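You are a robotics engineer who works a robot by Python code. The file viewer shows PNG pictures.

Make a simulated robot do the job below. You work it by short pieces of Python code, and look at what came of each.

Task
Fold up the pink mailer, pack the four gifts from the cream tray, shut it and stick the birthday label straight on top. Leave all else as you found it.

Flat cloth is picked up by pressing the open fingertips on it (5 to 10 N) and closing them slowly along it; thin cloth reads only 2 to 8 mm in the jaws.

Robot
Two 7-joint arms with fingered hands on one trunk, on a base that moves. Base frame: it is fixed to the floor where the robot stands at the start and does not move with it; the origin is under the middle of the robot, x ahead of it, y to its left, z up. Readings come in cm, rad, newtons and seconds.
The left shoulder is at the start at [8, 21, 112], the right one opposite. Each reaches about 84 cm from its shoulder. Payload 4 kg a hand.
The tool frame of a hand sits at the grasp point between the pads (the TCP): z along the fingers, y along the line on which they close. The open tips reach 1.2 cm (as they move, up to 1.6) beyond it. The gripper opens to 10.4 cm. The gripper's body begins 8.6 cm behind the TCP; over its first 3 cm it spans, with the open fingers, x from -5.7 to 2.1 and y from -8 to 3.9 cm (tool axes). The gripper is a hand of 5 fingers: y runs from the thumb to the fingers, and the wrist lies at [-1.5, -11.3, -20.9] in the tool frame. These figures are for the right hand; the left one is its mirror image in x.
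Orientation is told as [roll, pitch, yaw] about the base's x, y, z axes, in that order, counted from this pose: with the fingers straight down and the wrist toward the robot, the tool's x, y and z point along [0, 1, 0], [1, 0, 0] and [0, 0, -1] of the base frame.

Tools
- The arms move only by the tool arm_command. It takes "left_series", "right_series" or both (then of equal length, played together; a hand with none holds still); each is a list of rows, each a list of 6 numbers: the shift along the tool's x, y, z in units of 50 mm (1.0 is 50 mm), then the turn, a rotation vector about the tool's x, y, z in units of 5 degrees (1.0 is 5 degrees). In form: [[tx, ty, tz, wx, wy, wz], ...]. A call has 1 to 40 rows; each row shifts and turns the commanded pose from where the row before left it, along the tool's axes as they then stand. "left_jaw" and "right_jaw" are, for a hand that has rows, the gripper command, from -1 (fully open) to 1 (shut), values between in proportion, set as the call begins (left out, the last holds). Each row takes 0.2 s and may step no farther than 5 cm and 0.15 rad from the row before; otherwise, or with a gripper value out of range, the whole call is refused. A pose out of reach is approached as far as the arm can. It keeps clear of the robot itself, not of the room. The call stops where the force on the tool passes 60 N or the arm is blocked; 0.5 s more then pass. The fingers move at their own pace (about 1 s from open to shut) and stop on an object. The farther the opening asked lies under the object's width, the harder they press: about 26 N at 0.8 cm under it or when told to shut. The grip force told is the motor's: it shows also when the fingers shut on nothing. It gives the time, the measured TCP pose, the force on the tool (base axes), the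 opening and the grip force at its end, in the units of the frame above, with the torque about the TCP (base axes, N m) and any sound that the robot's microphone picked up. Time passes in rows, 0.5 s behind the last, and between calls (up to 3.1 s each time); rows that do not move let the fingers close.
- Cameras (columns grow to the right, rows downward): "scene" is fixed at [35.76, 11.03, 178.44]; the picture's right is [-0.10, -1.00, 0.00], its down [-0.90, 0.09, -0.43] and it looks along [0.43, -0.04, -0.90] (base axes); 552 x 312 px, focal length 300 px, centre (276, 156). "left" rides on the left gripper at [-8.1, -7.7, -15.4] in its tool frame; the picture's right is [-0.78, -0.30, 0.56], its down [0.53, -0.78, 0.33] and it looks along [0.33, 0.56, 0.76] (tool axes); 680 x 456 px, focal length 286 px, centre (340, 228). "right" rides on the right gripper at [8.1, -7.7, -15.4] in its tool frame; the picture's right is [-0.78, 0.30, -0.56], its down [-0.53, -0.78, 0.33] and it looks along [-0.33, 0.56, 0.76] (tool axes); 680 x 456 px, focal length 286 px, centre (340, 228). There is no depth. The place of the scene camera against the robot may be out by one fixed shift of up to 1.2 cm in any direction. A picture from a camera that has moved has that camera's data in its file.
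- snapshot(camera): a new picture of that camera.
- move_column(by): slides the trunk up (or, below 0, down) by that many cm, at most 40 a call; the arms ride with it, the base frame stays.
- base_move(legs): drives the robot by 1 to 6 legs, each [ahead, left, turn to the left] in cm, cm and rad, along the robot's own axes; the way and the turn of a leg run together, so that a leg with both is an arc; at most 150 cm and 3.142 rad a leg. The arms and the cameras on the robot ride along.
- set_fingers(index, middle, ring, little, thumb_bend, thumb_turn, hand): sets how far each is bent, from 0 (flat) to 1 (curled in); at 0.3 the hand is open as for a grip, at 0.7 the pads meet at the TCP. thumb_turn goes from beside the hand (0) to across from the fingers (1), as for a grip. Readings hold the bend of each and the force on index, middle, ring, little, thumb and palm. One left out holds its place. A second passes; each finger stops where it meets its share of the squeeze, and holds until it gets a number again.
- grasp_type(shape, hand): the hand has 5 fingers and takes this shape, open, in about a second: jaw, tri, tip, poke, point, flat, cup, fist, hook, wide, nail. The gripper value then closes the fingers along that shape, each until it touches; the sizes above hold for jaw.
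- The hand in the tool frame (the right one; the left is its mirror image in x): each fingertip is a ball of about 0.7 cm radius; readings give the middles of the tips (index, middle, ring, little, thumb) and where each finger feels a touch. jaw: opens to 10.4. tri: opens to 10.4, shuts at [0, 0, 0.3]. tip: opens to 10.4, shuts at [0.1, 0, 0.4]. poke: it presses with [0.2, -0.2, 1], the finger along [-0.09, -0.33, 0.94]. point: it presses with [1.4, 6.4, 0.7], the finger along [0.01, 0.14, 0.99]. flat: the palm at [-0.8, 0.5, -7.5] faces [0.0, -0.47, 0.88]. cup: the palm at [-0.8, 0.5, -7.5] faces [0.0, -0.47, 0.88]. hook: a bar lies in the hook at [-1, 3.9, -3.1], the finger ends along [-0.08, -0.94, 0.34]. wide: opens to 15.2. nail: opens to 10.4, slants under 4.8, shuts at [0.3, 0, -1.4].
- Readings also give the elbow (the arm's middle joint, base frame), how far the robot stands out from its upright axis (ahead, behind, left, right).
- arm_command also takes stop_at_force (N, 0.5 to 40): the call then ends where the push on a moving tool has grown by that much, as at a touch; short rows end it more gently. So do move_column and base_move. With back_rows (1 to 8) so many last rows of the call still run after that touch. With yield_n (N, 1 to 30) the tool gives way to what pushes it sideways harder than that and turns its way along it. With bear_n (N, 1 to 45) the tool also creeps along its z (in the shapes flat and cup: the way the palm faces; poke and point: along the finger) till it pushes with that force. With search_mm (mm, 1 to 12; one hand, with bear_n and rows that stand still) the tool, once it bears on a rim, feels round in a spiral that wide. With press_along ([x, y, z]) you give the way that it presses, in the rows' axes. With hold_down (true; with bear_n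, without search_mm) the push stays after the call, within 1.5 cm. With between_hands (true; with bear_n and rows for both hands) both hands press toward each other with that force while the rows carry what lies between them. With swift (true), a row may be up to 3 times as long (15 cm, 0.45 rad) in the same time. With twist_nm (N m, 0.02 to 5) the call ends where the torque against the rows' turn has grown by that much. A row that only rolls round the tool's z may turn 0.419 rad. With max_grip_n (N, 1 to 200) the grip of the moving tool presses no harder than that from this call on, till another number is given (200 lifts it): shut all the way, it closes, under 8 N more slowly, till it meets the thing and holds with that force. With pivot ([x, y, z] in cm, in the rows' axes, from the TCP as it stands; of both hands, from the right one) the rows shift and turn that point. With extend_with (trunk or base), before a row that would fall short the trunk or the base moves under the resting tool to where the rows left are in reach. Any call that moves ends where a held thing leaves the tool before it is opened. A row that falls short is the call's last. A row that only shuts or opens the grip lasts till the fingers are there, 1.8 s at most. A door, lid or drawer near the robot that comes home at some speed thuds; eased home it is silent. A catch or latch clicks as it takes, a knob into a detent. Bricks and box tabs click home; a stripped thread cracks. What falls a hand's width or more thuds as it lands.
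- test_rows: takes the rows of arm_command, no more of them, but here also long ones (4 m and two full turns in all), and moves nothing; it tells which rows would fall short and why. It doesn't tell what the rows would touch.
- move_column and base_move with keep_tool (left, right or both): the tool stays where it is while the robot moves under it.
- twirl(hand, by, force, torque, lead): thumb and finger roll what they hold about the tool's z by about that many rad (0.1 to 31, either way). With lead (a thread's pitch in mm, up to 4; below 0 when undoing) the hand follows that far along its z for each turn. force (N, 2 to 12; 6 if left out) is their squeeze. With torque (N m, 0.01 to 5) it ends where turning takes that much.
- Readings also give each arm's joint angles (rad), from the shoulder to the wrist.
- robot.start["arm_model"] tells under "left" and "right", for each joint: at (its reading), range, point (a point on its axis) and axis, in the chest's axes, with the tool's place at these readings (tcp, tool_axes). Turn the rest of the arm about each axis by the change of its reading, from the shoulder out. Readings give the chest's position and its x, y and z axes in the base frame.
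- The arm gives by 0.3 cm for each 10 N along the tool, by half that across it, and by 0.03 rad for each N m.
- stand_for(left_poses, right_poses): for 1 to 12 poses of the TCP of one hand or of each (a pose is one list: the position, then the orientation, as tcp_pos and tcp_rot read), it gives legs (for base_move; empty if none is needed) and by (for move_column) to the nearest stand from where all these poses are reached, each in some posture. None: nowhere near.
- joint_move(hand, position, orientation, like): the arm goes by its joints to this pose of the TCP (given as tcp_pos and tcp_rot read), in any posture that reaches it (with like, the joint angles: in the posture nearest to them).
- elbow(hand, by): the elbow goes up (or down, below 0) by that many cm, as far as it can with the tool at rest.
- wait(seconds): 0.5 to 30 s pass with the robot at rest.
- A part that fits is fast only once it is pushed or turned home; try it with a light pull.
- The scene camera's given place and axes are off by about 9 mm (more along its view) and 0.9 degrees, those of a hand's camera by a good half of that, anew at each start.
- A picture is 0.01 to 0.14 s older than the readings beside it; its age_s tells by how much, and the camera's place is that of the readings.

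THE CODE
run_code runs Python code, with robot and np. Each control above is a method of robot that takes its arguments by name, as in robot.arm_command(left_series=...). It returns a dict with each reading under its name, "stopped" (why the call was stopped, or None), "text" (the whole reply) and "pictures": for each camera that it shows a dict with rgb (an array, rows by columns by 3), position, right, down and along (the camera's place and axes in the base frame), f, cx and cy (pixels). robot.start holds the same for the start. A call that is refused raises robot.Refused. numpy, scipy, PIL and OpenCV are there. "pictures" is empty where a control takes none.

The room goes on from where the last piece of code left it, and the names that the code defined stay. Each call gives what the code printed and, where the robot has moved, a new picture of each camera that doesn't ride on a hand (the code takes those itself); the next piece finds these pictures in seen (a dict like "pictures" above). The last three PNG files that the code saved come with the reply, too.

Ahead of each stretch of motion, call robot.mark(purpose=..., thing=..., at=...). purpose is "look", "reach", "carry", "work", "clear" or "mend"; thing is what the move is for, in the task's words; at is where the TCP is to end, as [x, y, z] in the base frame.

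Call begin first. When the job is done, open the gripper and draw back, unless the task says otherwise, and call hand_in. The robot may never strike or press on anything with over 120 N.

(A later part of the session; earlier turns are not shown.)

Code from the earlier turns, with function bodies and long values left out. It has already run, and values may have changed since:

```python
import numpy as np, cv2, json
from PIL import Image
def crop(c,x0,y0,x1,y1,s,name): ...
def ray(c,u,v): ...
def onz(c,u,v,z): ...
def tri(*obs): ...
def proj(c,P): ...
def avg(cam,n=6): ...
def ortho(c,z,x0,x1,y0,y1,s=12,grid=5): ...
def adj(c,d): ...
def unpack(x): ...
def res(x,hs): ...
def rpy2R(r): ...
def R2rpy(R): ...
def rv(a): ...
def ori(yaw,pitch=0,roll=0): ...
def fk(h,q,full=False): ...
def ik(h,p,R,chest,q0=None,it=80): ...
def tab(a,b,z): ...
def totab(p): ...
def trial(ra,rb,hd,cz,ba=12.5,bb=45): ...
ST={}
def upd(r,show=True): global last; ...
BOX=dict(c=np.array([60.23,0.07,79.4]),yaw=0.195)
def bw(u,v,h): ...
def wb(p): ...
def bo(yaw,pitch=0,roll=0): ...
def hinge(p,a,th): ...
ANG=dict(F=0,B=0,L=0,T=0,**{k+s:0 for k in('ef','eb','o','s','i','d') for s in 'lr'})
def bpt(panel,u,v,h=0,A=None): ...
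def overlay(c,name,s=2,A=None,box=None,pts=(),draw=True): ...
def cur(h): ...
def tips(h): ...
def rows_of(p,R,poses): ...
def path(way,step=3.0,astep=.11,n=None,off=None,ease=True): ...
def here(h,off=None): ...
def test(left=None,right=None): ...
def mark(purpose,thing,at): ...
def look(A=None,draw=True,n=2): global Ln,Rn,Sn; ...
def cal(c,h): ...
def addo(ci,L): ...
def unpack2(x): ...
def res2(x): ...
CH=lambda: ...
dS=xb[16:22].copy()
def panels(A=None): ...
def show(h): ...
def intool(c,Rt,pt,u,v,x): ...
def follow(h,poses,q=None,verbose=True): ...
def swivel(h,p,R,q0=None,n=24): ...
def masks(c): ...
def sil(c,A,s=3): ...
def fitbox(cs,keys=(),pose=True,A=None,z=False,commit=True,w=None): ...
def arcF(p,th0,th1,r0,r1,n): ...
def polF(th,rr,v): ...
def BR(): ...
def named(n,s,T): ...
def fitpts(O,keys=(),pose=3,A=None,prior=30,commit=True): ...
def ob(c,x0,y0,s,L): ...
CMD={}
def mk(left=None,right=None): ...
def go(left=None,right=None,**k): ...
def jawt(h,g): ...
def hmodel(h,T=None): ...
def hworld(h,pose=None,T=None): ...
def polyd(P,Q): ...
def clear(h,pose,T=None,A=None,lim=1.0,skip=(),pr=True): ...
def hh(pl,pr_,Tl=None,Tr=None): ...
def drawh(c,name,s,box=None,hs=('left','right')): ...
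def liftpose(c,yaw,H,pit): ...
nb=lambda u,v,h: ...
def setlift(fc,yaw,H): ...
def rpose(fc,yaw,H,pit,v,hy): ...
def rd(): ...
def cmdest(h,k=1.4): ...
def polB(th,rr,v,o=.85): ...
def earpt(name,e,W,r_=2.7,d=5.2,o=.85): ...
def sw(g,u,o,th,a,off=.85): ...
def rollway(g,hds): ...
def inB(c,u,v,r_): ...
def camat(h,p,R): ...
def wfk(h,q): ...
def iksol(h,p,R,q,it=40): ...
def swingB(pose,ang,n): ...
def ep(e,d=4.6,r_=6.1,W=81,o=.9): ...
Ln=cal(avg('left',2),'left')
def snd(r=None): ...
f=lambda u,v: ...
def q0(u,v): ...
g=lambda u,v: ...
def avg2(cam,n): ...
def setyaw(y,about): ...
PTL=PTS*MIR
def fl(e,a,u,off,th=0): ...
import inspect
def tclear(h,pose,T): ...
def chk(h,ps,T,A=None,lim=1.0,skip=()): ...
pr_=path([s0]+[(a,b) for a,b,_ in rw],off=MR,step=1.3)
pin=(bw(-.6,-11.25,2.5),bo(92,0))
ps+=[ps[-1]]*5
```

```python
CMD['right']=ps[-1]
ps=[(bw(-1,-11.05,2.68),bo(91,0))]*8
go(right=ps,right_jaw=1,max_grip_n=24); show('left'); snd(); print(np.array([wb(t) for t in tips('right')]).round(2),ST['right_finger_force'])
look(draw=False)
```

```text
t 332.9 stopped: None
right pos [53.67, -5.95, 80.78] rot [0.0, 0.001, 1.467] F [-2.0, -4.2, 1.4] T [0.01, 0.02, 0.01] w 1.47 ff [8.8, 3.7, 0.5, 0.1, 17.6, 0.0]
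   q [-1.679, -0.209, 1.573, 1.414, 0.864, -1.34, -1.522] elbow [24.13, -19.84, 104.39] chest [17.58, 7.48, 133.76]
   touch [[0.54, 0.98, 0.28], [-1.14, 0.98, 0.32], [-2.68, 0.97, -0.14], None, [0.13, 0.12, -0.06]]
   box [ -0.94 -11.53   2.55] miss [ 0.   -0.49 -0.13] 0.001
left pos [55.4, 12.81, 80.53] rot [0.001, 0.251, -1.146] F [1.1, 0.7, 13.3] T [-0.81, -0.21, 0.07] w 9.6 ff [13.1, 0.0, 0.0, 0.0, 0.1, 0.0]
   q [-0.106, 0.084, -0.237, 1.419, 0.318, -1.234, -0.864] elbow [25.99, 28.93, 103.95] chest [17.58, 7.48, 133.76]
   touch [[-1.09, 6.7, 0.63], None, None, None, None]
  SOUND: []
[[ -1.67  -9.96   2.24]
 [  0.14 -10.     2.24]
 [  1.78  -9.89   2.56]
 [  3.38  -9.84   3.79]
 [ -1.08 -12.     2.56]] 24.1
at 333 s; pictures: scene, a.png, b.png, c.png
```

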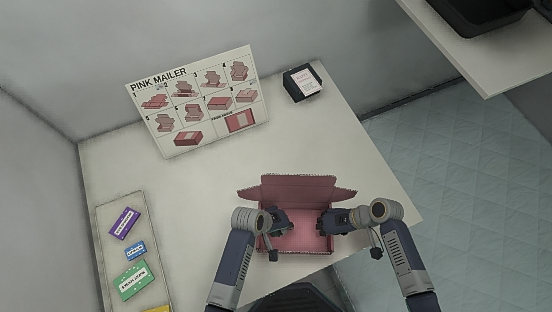

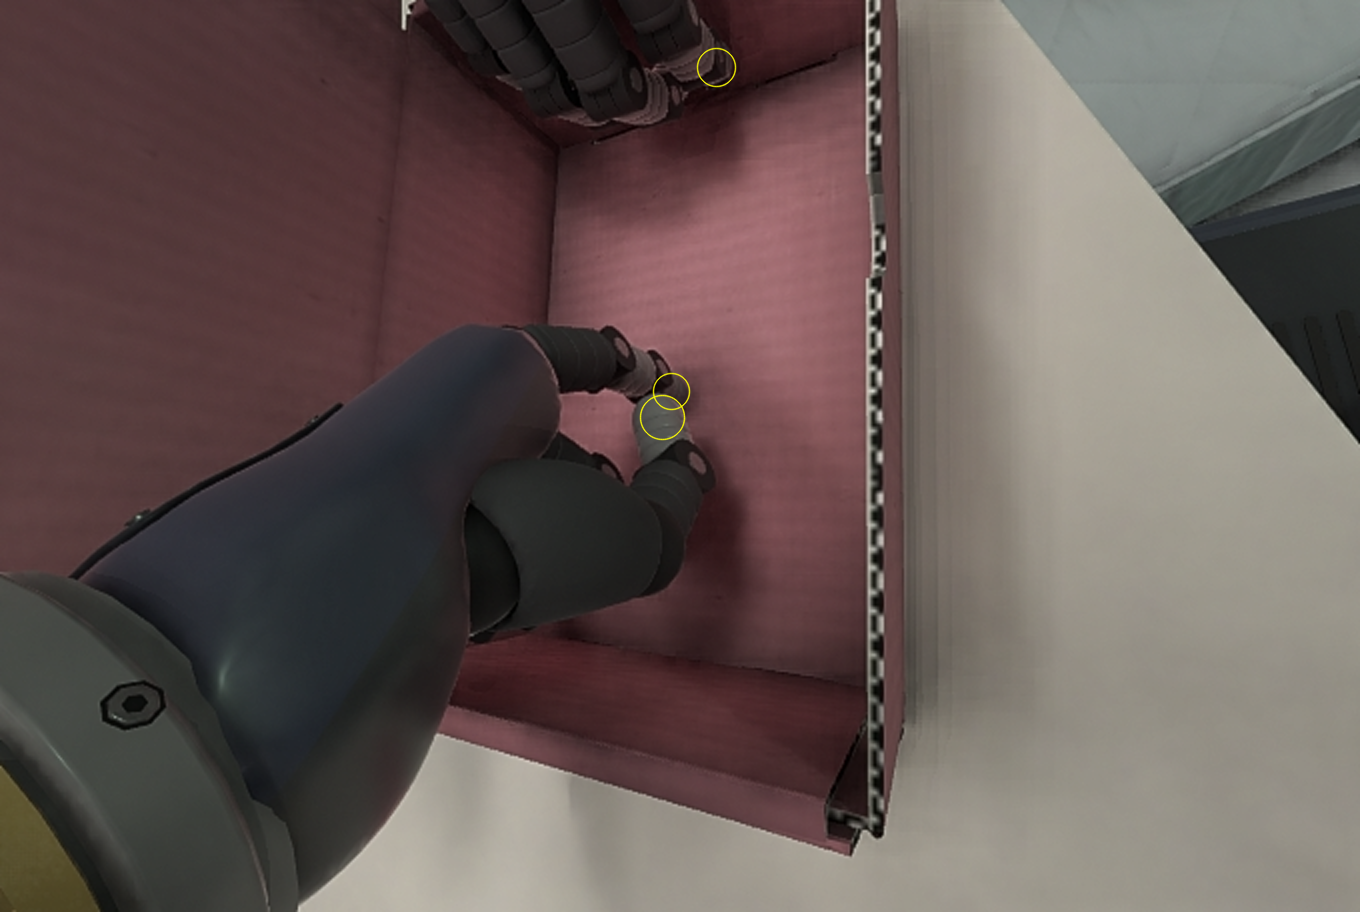

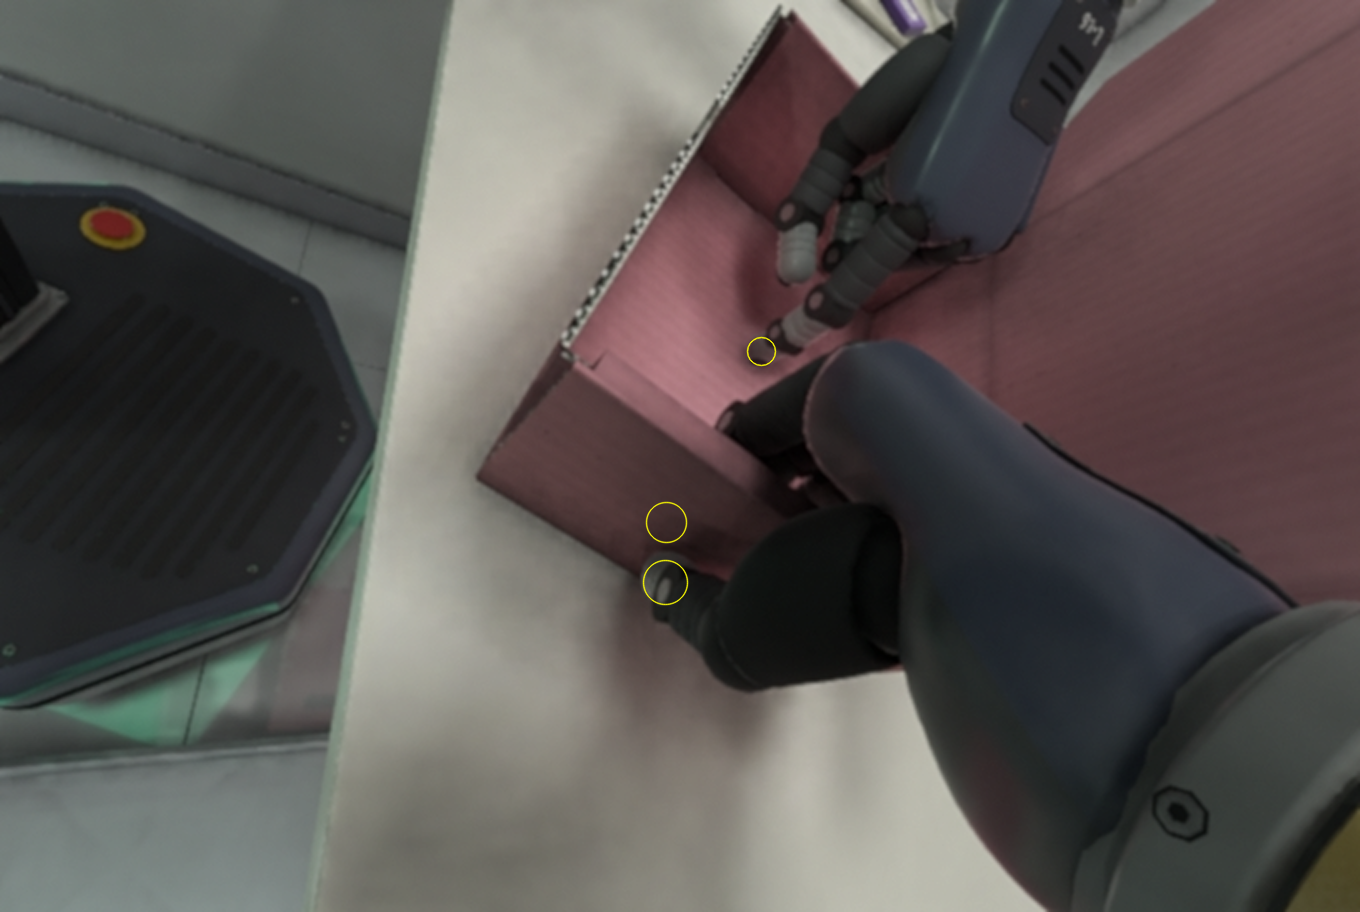

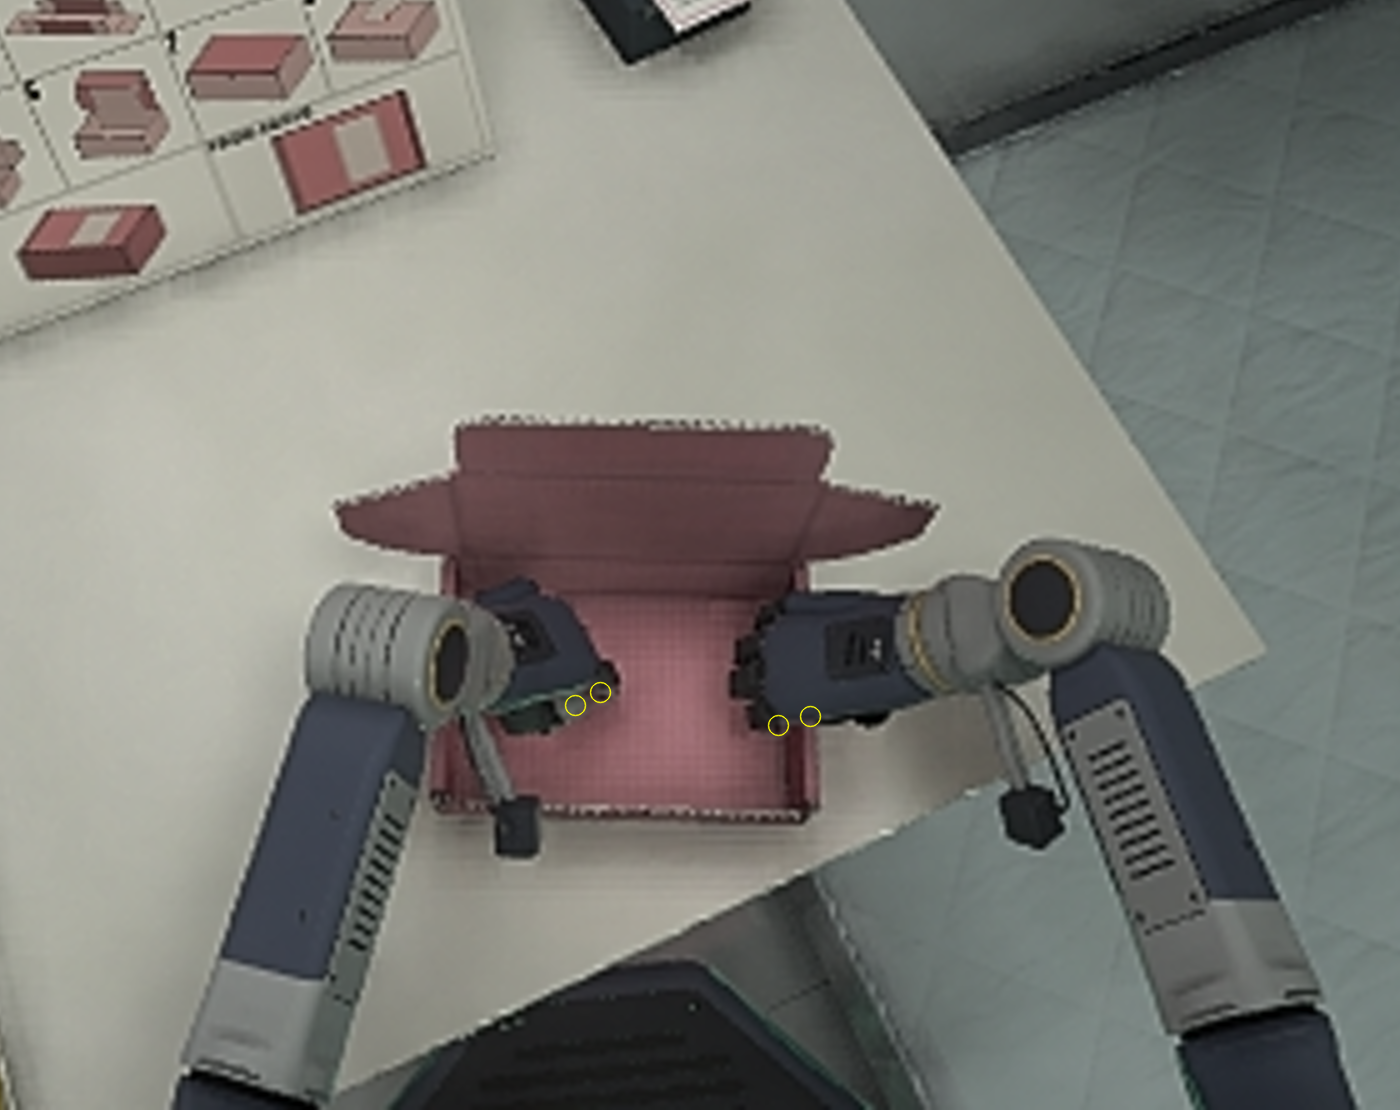

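```python
upd(robot.arm_command(right_series=[[0.]*6]*4,right_jaw=1,max_grip_n=8,bear_n=5,hold_down=True)); show('right'); show('left'); snd(); print(np.array([wb(t) for t in tips('right')]).round(2),ST['right_finger_force'])
look(draw=False)
im=cv2.resize(Ln['rgb'][0:110,270:470],None,fx=6,fy=6,interpolation=cv2.INTER_CUBIC);Image.fromarray(im).save('c.png')
```

```text
t 334.2 stopped: None
right pos [53.74, -5.77, 80.66] rot [-0.002, -0.001, 1.467] F [-2.0, -3.6, 4.4] T [0.04, -0.01, 0.04] w 1.47 ff [1.4, 0.6, 0.6, 0.1, 5.9, 0.0]
   q [-1.686, -0.209, 1.576, 1.408, 0.866, -1.335, -1.524] elbow [24.09, -19.86, 104.49] chest [17.46, 7.53, 133.69]
   touch [[0.65, 0.92, 0.33], [-1.13, 0.94, 0.26], [-2.75, 0.89, -0.03], None, [0.01, 0.01, 0.14]]
left pos [55.36, 12.94, 80.53] rot [-0.001, 0.251, -1.146] F [0.0, 3.2, 13.6] T [-0.82, -0.19, 0.03] w 0.02 ff [13.2, 0.0, 0.0, 0.0, 0.0, 0.1]
   q [-0.105, 0.084, -0.237, 1.419, 0.319, -1.236, -0.866] elbow [25.99, 28.93, 103.95] chest [17.46, 7.53, 133.69]
   touch [[-1.11, 6.84, 0.57], None, None, None, None]
  SOUND: ['heard: click, click']
[[ -1.62  -9.77   2.12]
 [  0.18  -9.82   2.12]
 [  1.91  -9.91   2.43]
 [  3.3   -9.87   3.66]
 [ -0.84 -11.94   2.24]] 7.9
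at 334 s; pictures: scene, a.png, b.png, c.png
```

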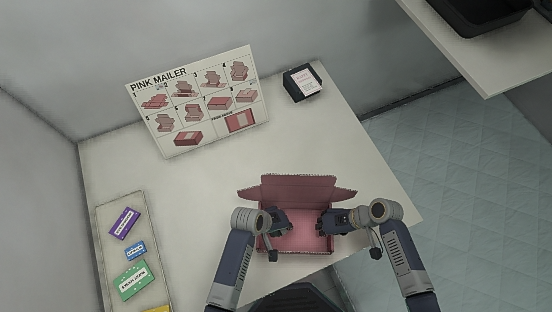

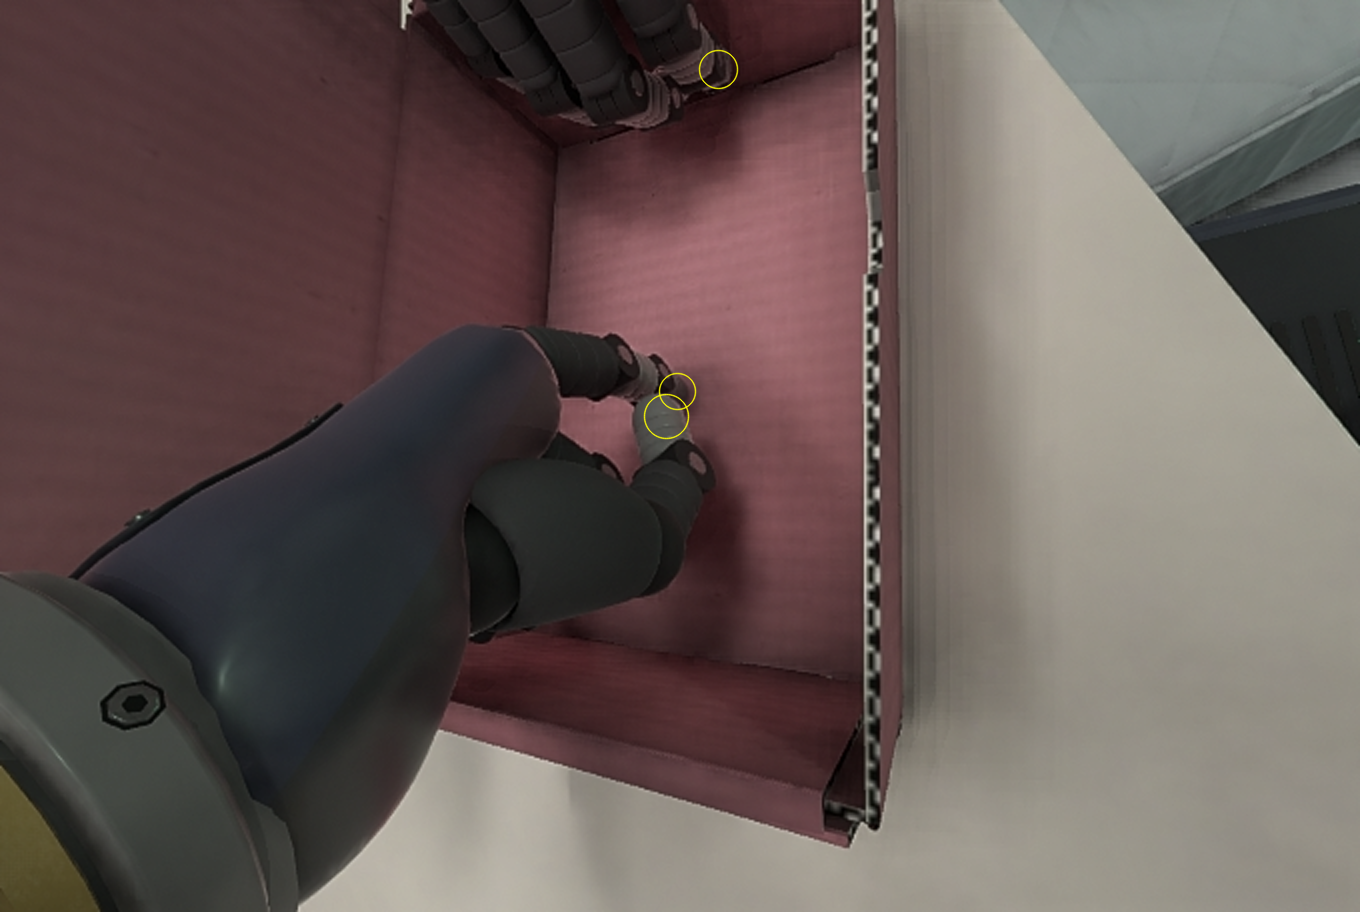

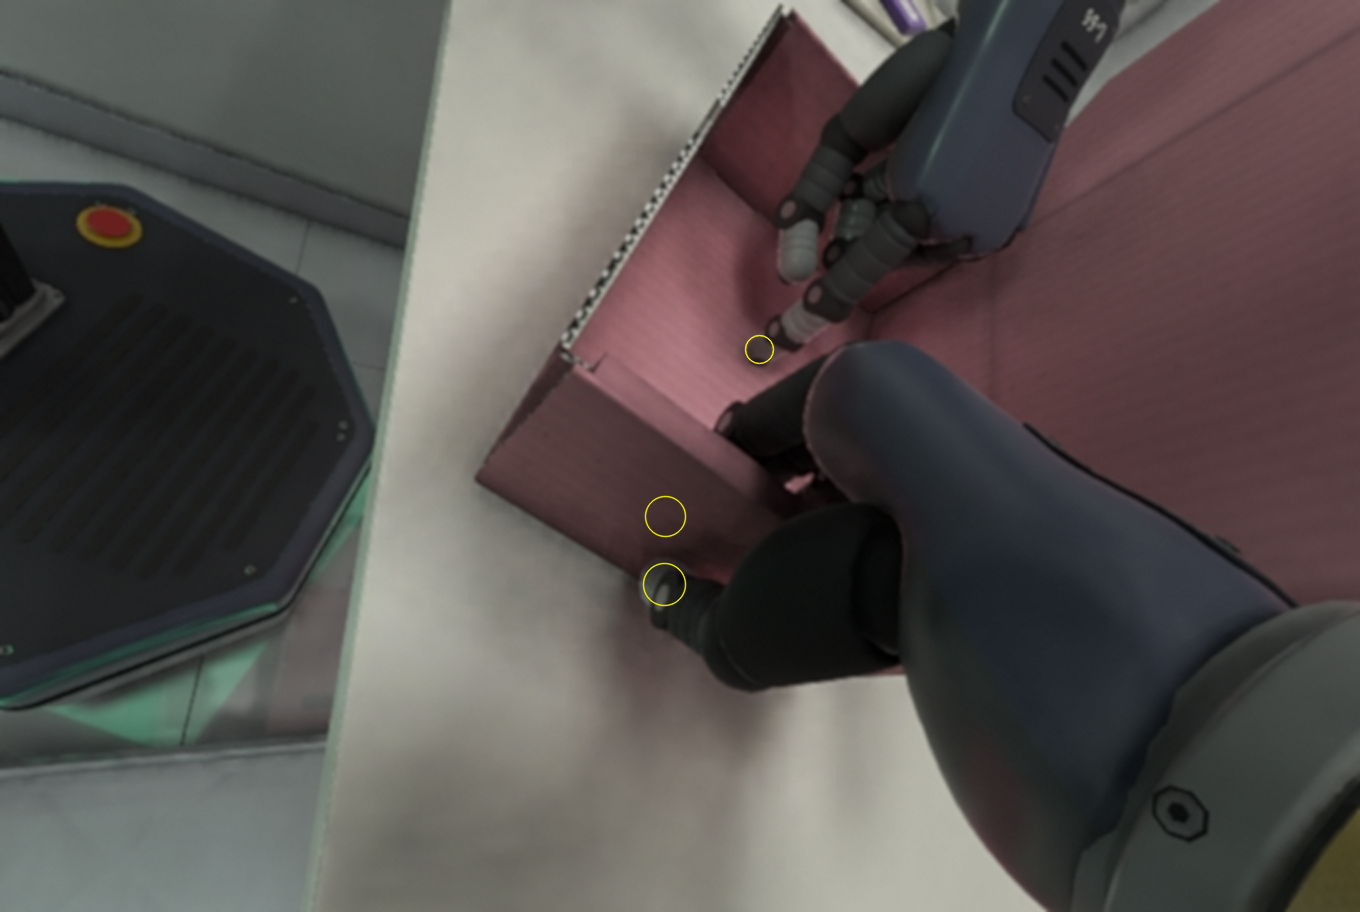

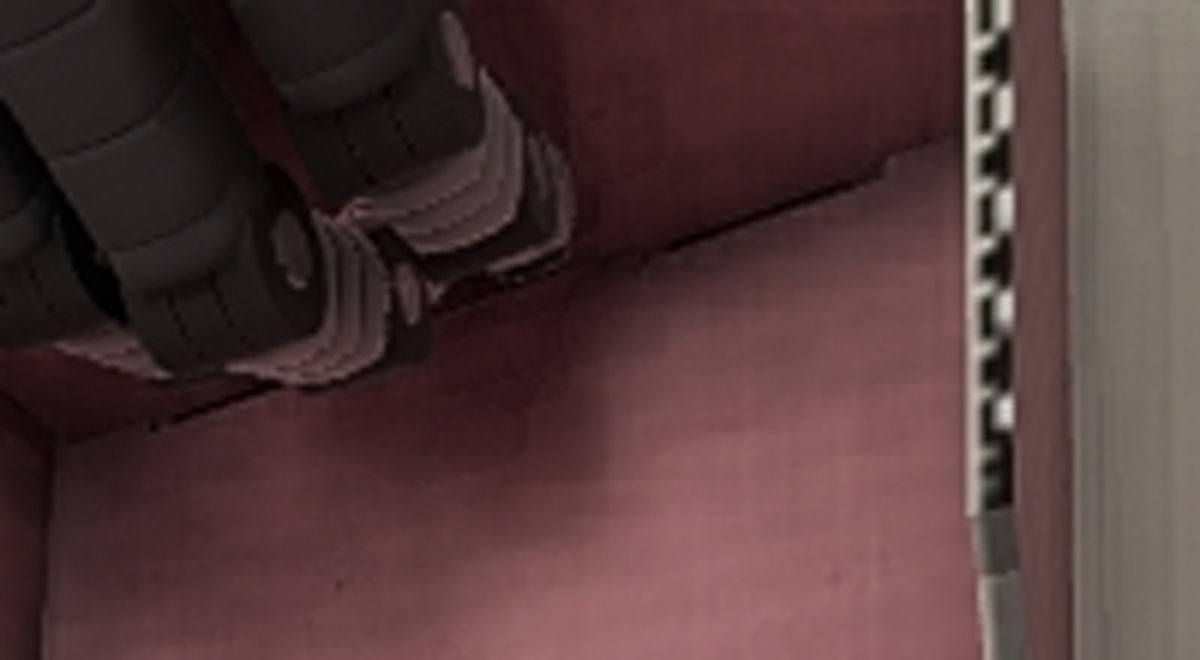

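```python
Sn=adj(avg('scene',8),dS)
crop(Sn,80,175,200,312,8,'a.png')
crop(Sn,115,35,285,170,8,'b.png')
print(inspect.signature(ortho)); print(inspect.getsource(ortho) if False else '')
overlay(Sn,'c.png',5,box=(170,90,450,312))
```

```text
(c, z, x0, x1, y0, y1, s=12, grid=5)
at 334 s; pictures: a.png, b.png, c.png
```

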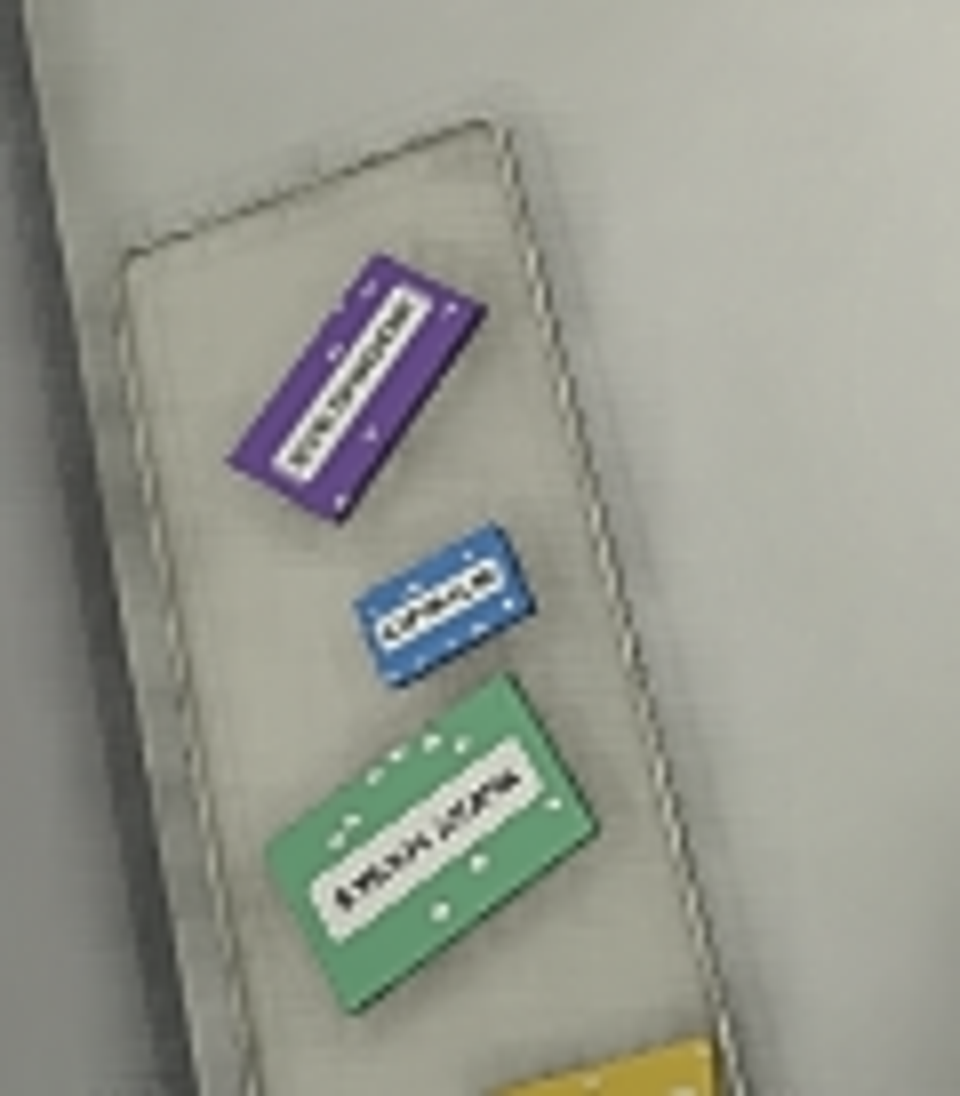

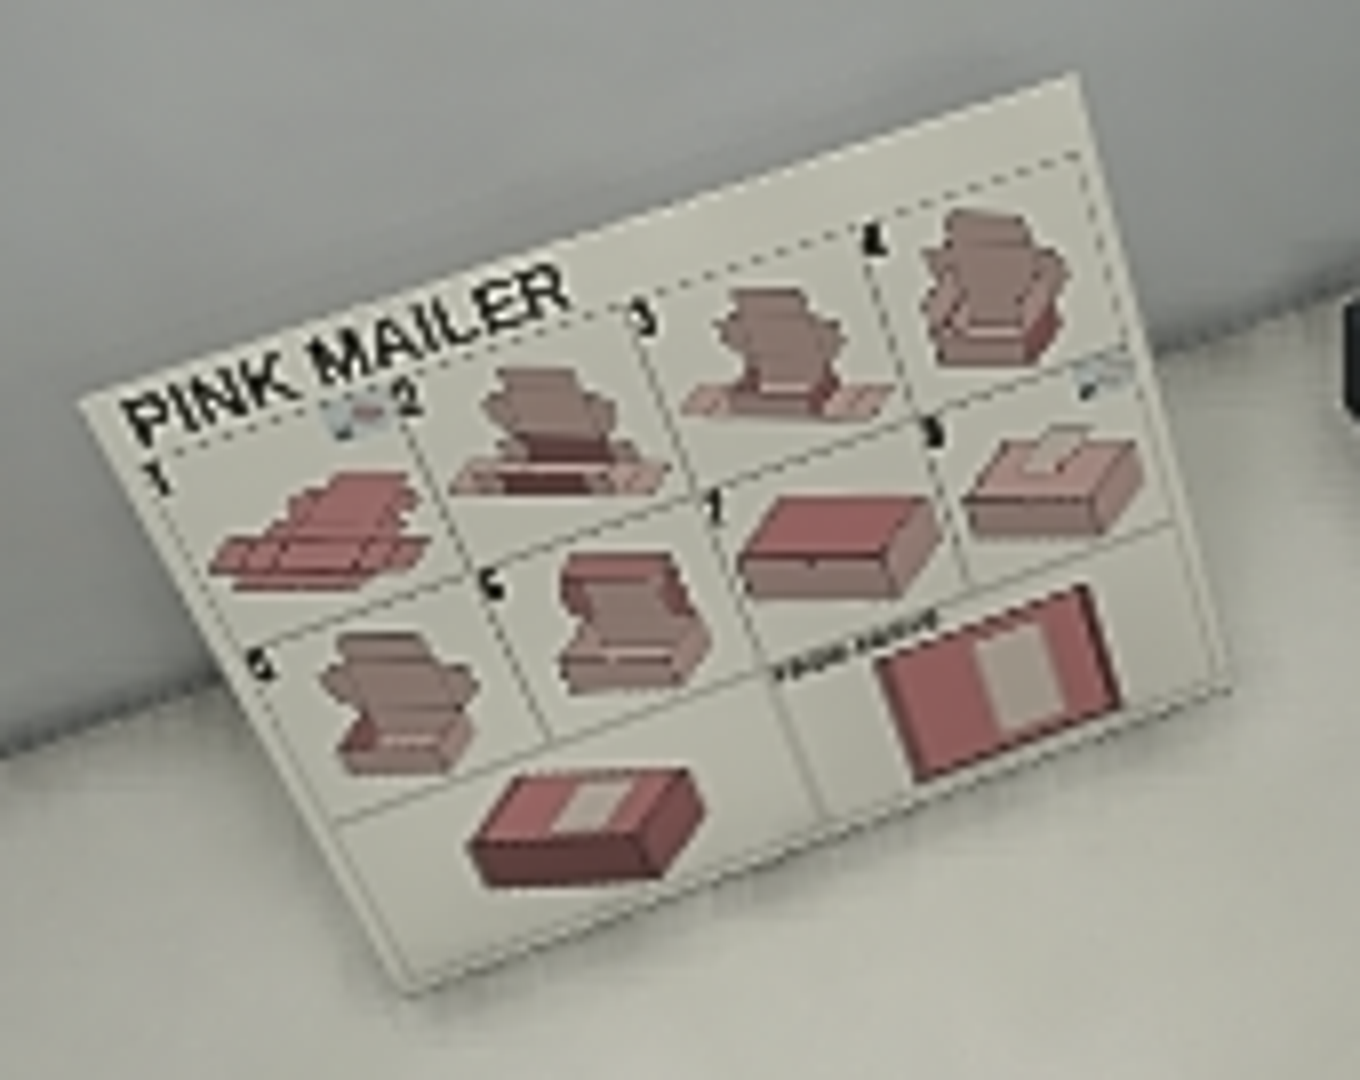

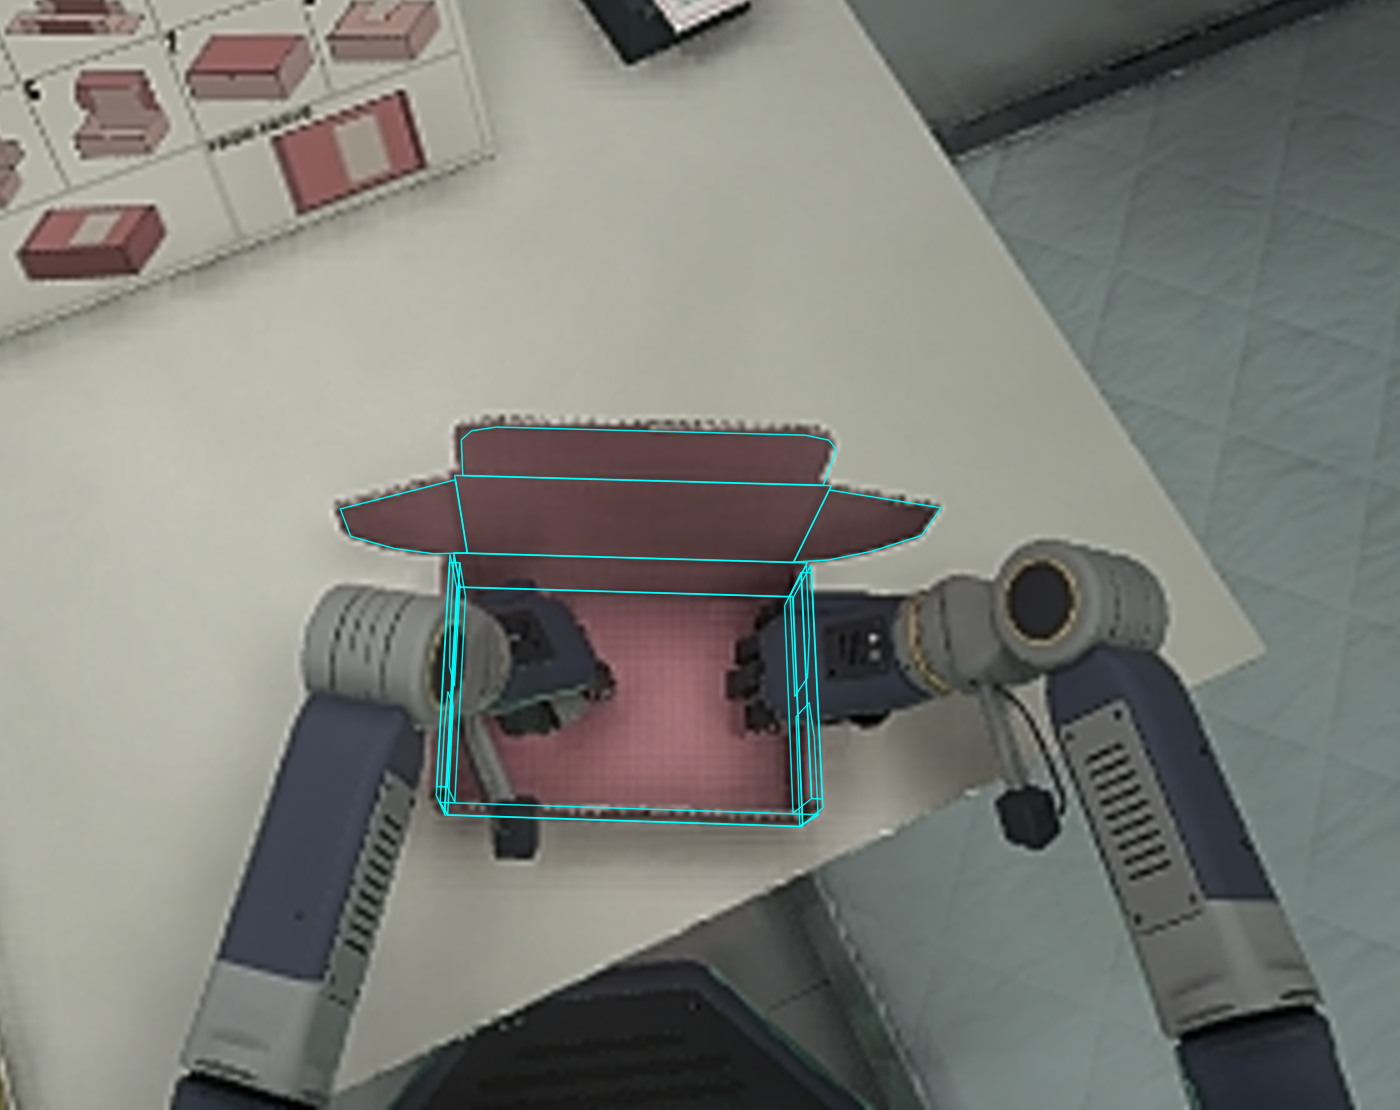

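```python
BOX['c']=bw(0,.35,0)
SG=Sn
GP={'purple':[(378,252),(486,306),(334,524),(224,459)],'blue':[(497,520),(536,600),(392,688),(350,600)],'green':[(505,672),(598,826),(350,1012),(262,853)]}
def rect(P):
    P=np.array(P); c=P.mean(0); e1=((P[1]-P[0])+(P[2]-P[3]))/2; e2=((P[3]-P[0])+(P[2]-P[1]))/2
    return c.round(2),round(np.linalg.norm(e1),2),round(np.linalg.norm(e2),2),round(np.degrees(np.arctan2(-e1[1],-e1[0])),1),round(np.degrees(np.arctan2(e2[1],e2[0]))-90,1)
GW={}
for k,L in GP.items():
    GW[k]=[onz(Sn,80+u/8,175+v/8,79.7) for u,v in L]; print(k,rect(GW[k]),np.round(GW[k],1).tolist())
print('yellow',[onz(Sn,80+u/8,175+v/8,79.7).round(1) for u,v in((712,1034),(490,1088),(716,1096))])
print('tray',[totab(onz(Sn,80+u/8,175+v/8,79.0)).round(1) for u,v in((495,118),(120,255),(740,1090),(248,1090))])
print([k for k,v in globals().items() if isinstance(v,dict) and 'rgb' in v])
```

```text
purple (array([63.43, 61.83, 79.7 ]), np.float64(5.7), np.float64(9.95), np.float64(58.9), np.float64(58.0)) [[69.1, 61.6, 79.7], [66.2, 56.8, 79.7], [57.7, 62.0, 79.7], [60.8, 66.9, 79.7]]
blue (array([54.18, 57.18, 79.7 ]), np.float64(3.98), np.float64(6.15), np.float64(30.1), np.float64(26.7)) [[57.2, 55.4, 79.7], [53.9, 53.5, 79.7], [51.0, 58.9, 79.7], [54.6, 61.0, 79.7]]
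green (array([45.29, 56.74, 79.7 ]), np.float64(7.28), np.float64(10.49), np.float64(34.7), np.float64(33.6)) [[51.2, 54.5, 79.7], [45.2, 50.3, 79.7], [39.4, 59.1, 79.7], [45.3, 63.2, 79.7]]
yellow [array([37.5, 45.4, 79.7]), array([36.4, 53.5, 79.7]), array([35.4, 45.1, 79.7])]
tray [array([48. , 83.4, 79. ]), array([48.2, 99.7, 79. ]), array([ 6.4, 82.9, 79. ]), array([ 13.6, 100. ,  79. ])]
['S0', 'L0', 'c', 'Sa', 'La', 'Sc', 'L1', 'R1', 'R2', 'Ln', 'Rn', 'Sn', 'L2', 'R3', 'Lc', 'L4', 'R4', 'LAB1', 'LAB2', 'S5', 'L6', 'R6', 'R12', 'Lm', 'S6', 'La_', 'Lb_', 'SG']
at 334 s; pictures: none, as the robot has not moved
```

```python
tiles=[]
for n in['L0','La','L1','L2','Lc','L4','L6','Lm','La_','R1','R2','R3','R4','R6','R12','LAB1']:
    c=globals()[n]; P=np.array([34,49,79.5]); d=(P-c['position'])@np.array(c['along'])
    if d>0:
        uv=proj(c,P); print(n,np.round(c['position'],0),round(d,1),uv.round(0))
        if -30<uv[0]<710 and -30<uv[1]<486: tiles.append(n)
print(tiles)
for n,f in zip(tiles[:3],('a.png','b.png','c.png')):
    Image.fromarray(cv2.resize(globals()[n]['rgb'],None,fx=2,fy=2,interpolation=cv2.INTER_CUBIC)).save(f)
```

```text
L0 [ 45.  19. 108.] 25.6 [293. 602.]
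La [ 45.  19. 108.] 25.6 [293. 602.]
L1 [ 62.  27. 118.] 20.9 [509. 865.]
Lc [ 45.  20. 108.] 25.4 [299. 602.]
Lm [ 45.  20. 108.] 25.4 [299. 602.]
R3 [ 25. -19.  96.] 25.3 [  64. -458.]
R4 [ 41.   5. 100.] 15.8 [-482.   25.]
R6 [ 43.   1. 104.] 17.7 [-357. -219.]
R12 [ 43.   2. 104.] 17.8 [-354. -212.]
LAB1 [ 58. -18. 117.] 29.7 [-278.  591.]
[]
at 334 s; pictures: none, as the robot has not moved
```

```python
p0,R0=cur('left')
preY=(np.array([33.0,48.5,92.]),ori(8,0))
way=[(p0,R0),(p0+[0,0,5],R0),(p0+[-1,2,12.5],ori(-58,10)),(np.array([44,32,96.]),ori(-25,4)),preY]
psl=path(way,step=4); print(len(psl)); o=follow('left',psl); chk('left',psl[1:],PTL,lim=1.5,skip=('base',))
for hd in(8,-10,25):
    g=(np.array([33.5,50,79.7]),ori(hd,0)); o2=follow('left',path([preY,g]),o[-1][3]); P,r_,N=hworld('left',g,jawt('left',-.5)); print('  max b',max(totab(p)[1]+q for p,q in zip(P,r_)).round(1),totab(g[0]).round(1))
c=camat('left',*preY); print(proj(c,np.array([[37.5,45.4,79.7],[36.4,53.5,79.7],[30,45,79.7],[29,55,79.7],[45.3,56.7,79.7],[54,57,79.7]])).round(0))
test(left=psl)
```

```text
18
left min margin 0.28 joint 4 at row 10; maxerr 0.0 end q [ 0.59 -0.42  0.86  2.    0.92 -1.48 -1.21] elbow [ 15.  20. 107.] elbow zmin 104 bmax 73
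left clear {}
left min margin 0.57 joint 6 at row 0; maxerr 0.0 end q [ 0.57 -0.36  0.78  1.57  0.92 -1.18 -1.46] elbow [ 16.  21. 106.] elbow zmin 106 bmax 66
  max b 97.0 [ 6.2 88.8 79.7]
left min margin 0.54 joint 6 at row 0; maxerr 0.0 end q [ 0.39 -0.23  1.03  1.48  0.85 -1.44 -1.74] elbow [ 19.  24. 105.] elbow zmin 105 bmax 68
  max b 100.2 [ 6.2 88.8 79.7]
left min margin 0.60 joint 4 at row 0; maxerr 0.0 end q [ 0.72 -0.44  0.59  1.65  0.87 -0.94 -1.18] elbow [ 15.  18. 107.] elbow zmin 107 bmax 65
  max b 94.7 [ 6.2 88.8 79.7]
[[424. 251.]
 [360. 288.]
 [457. 325.]
 [363. 363.]
 [324. 231.]
 [313. 182.]]
every row is in reach
left fingertips at the last pose, as now bent (base frame): [[39.5, 47.8, 92.4], [32.4, 49.1, 98.4], [32.0, 50.5, 98.8], [31.7, 51.7, 99.4], [36.5, 46.9, 95.2]]
at 334 s; pictures: scene
```

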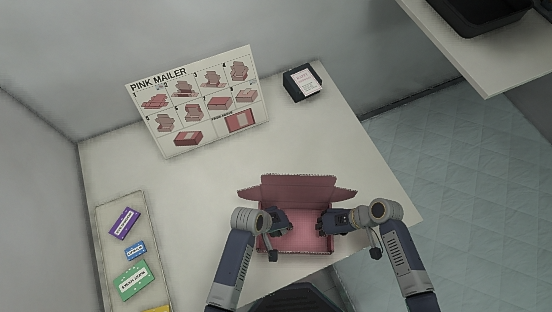

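```python
mark('reach','yellow gift on the cream tray',preY[0])
go(left=psl); snd()
upd(robot.grasp_type(shape='jaw',hand='left')); show('left'); show('right')
look(draw=False); LG1=Ln
```

```text
t 339.1 stopped: None
left pos [33.26, 48.34, 92.65] rot [0.024, 0.011, 0.134] F [-0.8, -0.6, 0.6] T [0.01, 0.05, -0.01] w 9.59 ff [0.1, 0.1, 0.0, 0.0, 0.0, 0.0]
   q [0.379, -0.574, 0.932, 2.039, 0.998, -1.326, -1.096] elbow [10.08, 20.77, 108.95] chest [17.52, 7.54, 133.8]
   box [-27.81  39.52  14.42] miss [ 0.26 -0.16  0.65] 0.027
  SOUND: []
t 340.0 stopped: None
left pos [33.38, 48.28, 92.59] rot [0.024, 0.011, 0.134] F [1.1, 0.0, 0.3] T [0.01, -0.03, -0.01] w 9.55 ff [0.0, 0.1, 0.0, 0.0, 0.1, 0.1]
   q [0.382, -0.576, 0.927, 2.04, 0.997, -1.325, -1.094] elbow [10.25, 20.39, 109.44] chest [17.53, 7.54, 133.8]
right pos [53.82, -5.6, 80.23] rot [-0.002, -0.001, 1.467] F [1.5, -1.7, 3.4] T [0.0, -0.03, 0.06] w 1.29 ff [1.2, 1.7, 1.1, 0.3, 5.5, 0.0]
   q [-1.702, -0.211, 1.581, 1.391, 0.871, -1.319, -1.531] elbow [24.55, -19.99, 104.34] chest [17.53, 7.54, 133.8]
   touch [[0.61, 0.95, 0.3], [-1.07, 0.96, 0.39], [-2.71, 0.92, 0.01], None, [0.13, 0.0, 0.18]]
at 341 s; pictures: scene, a.png, b.png, c.png
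```

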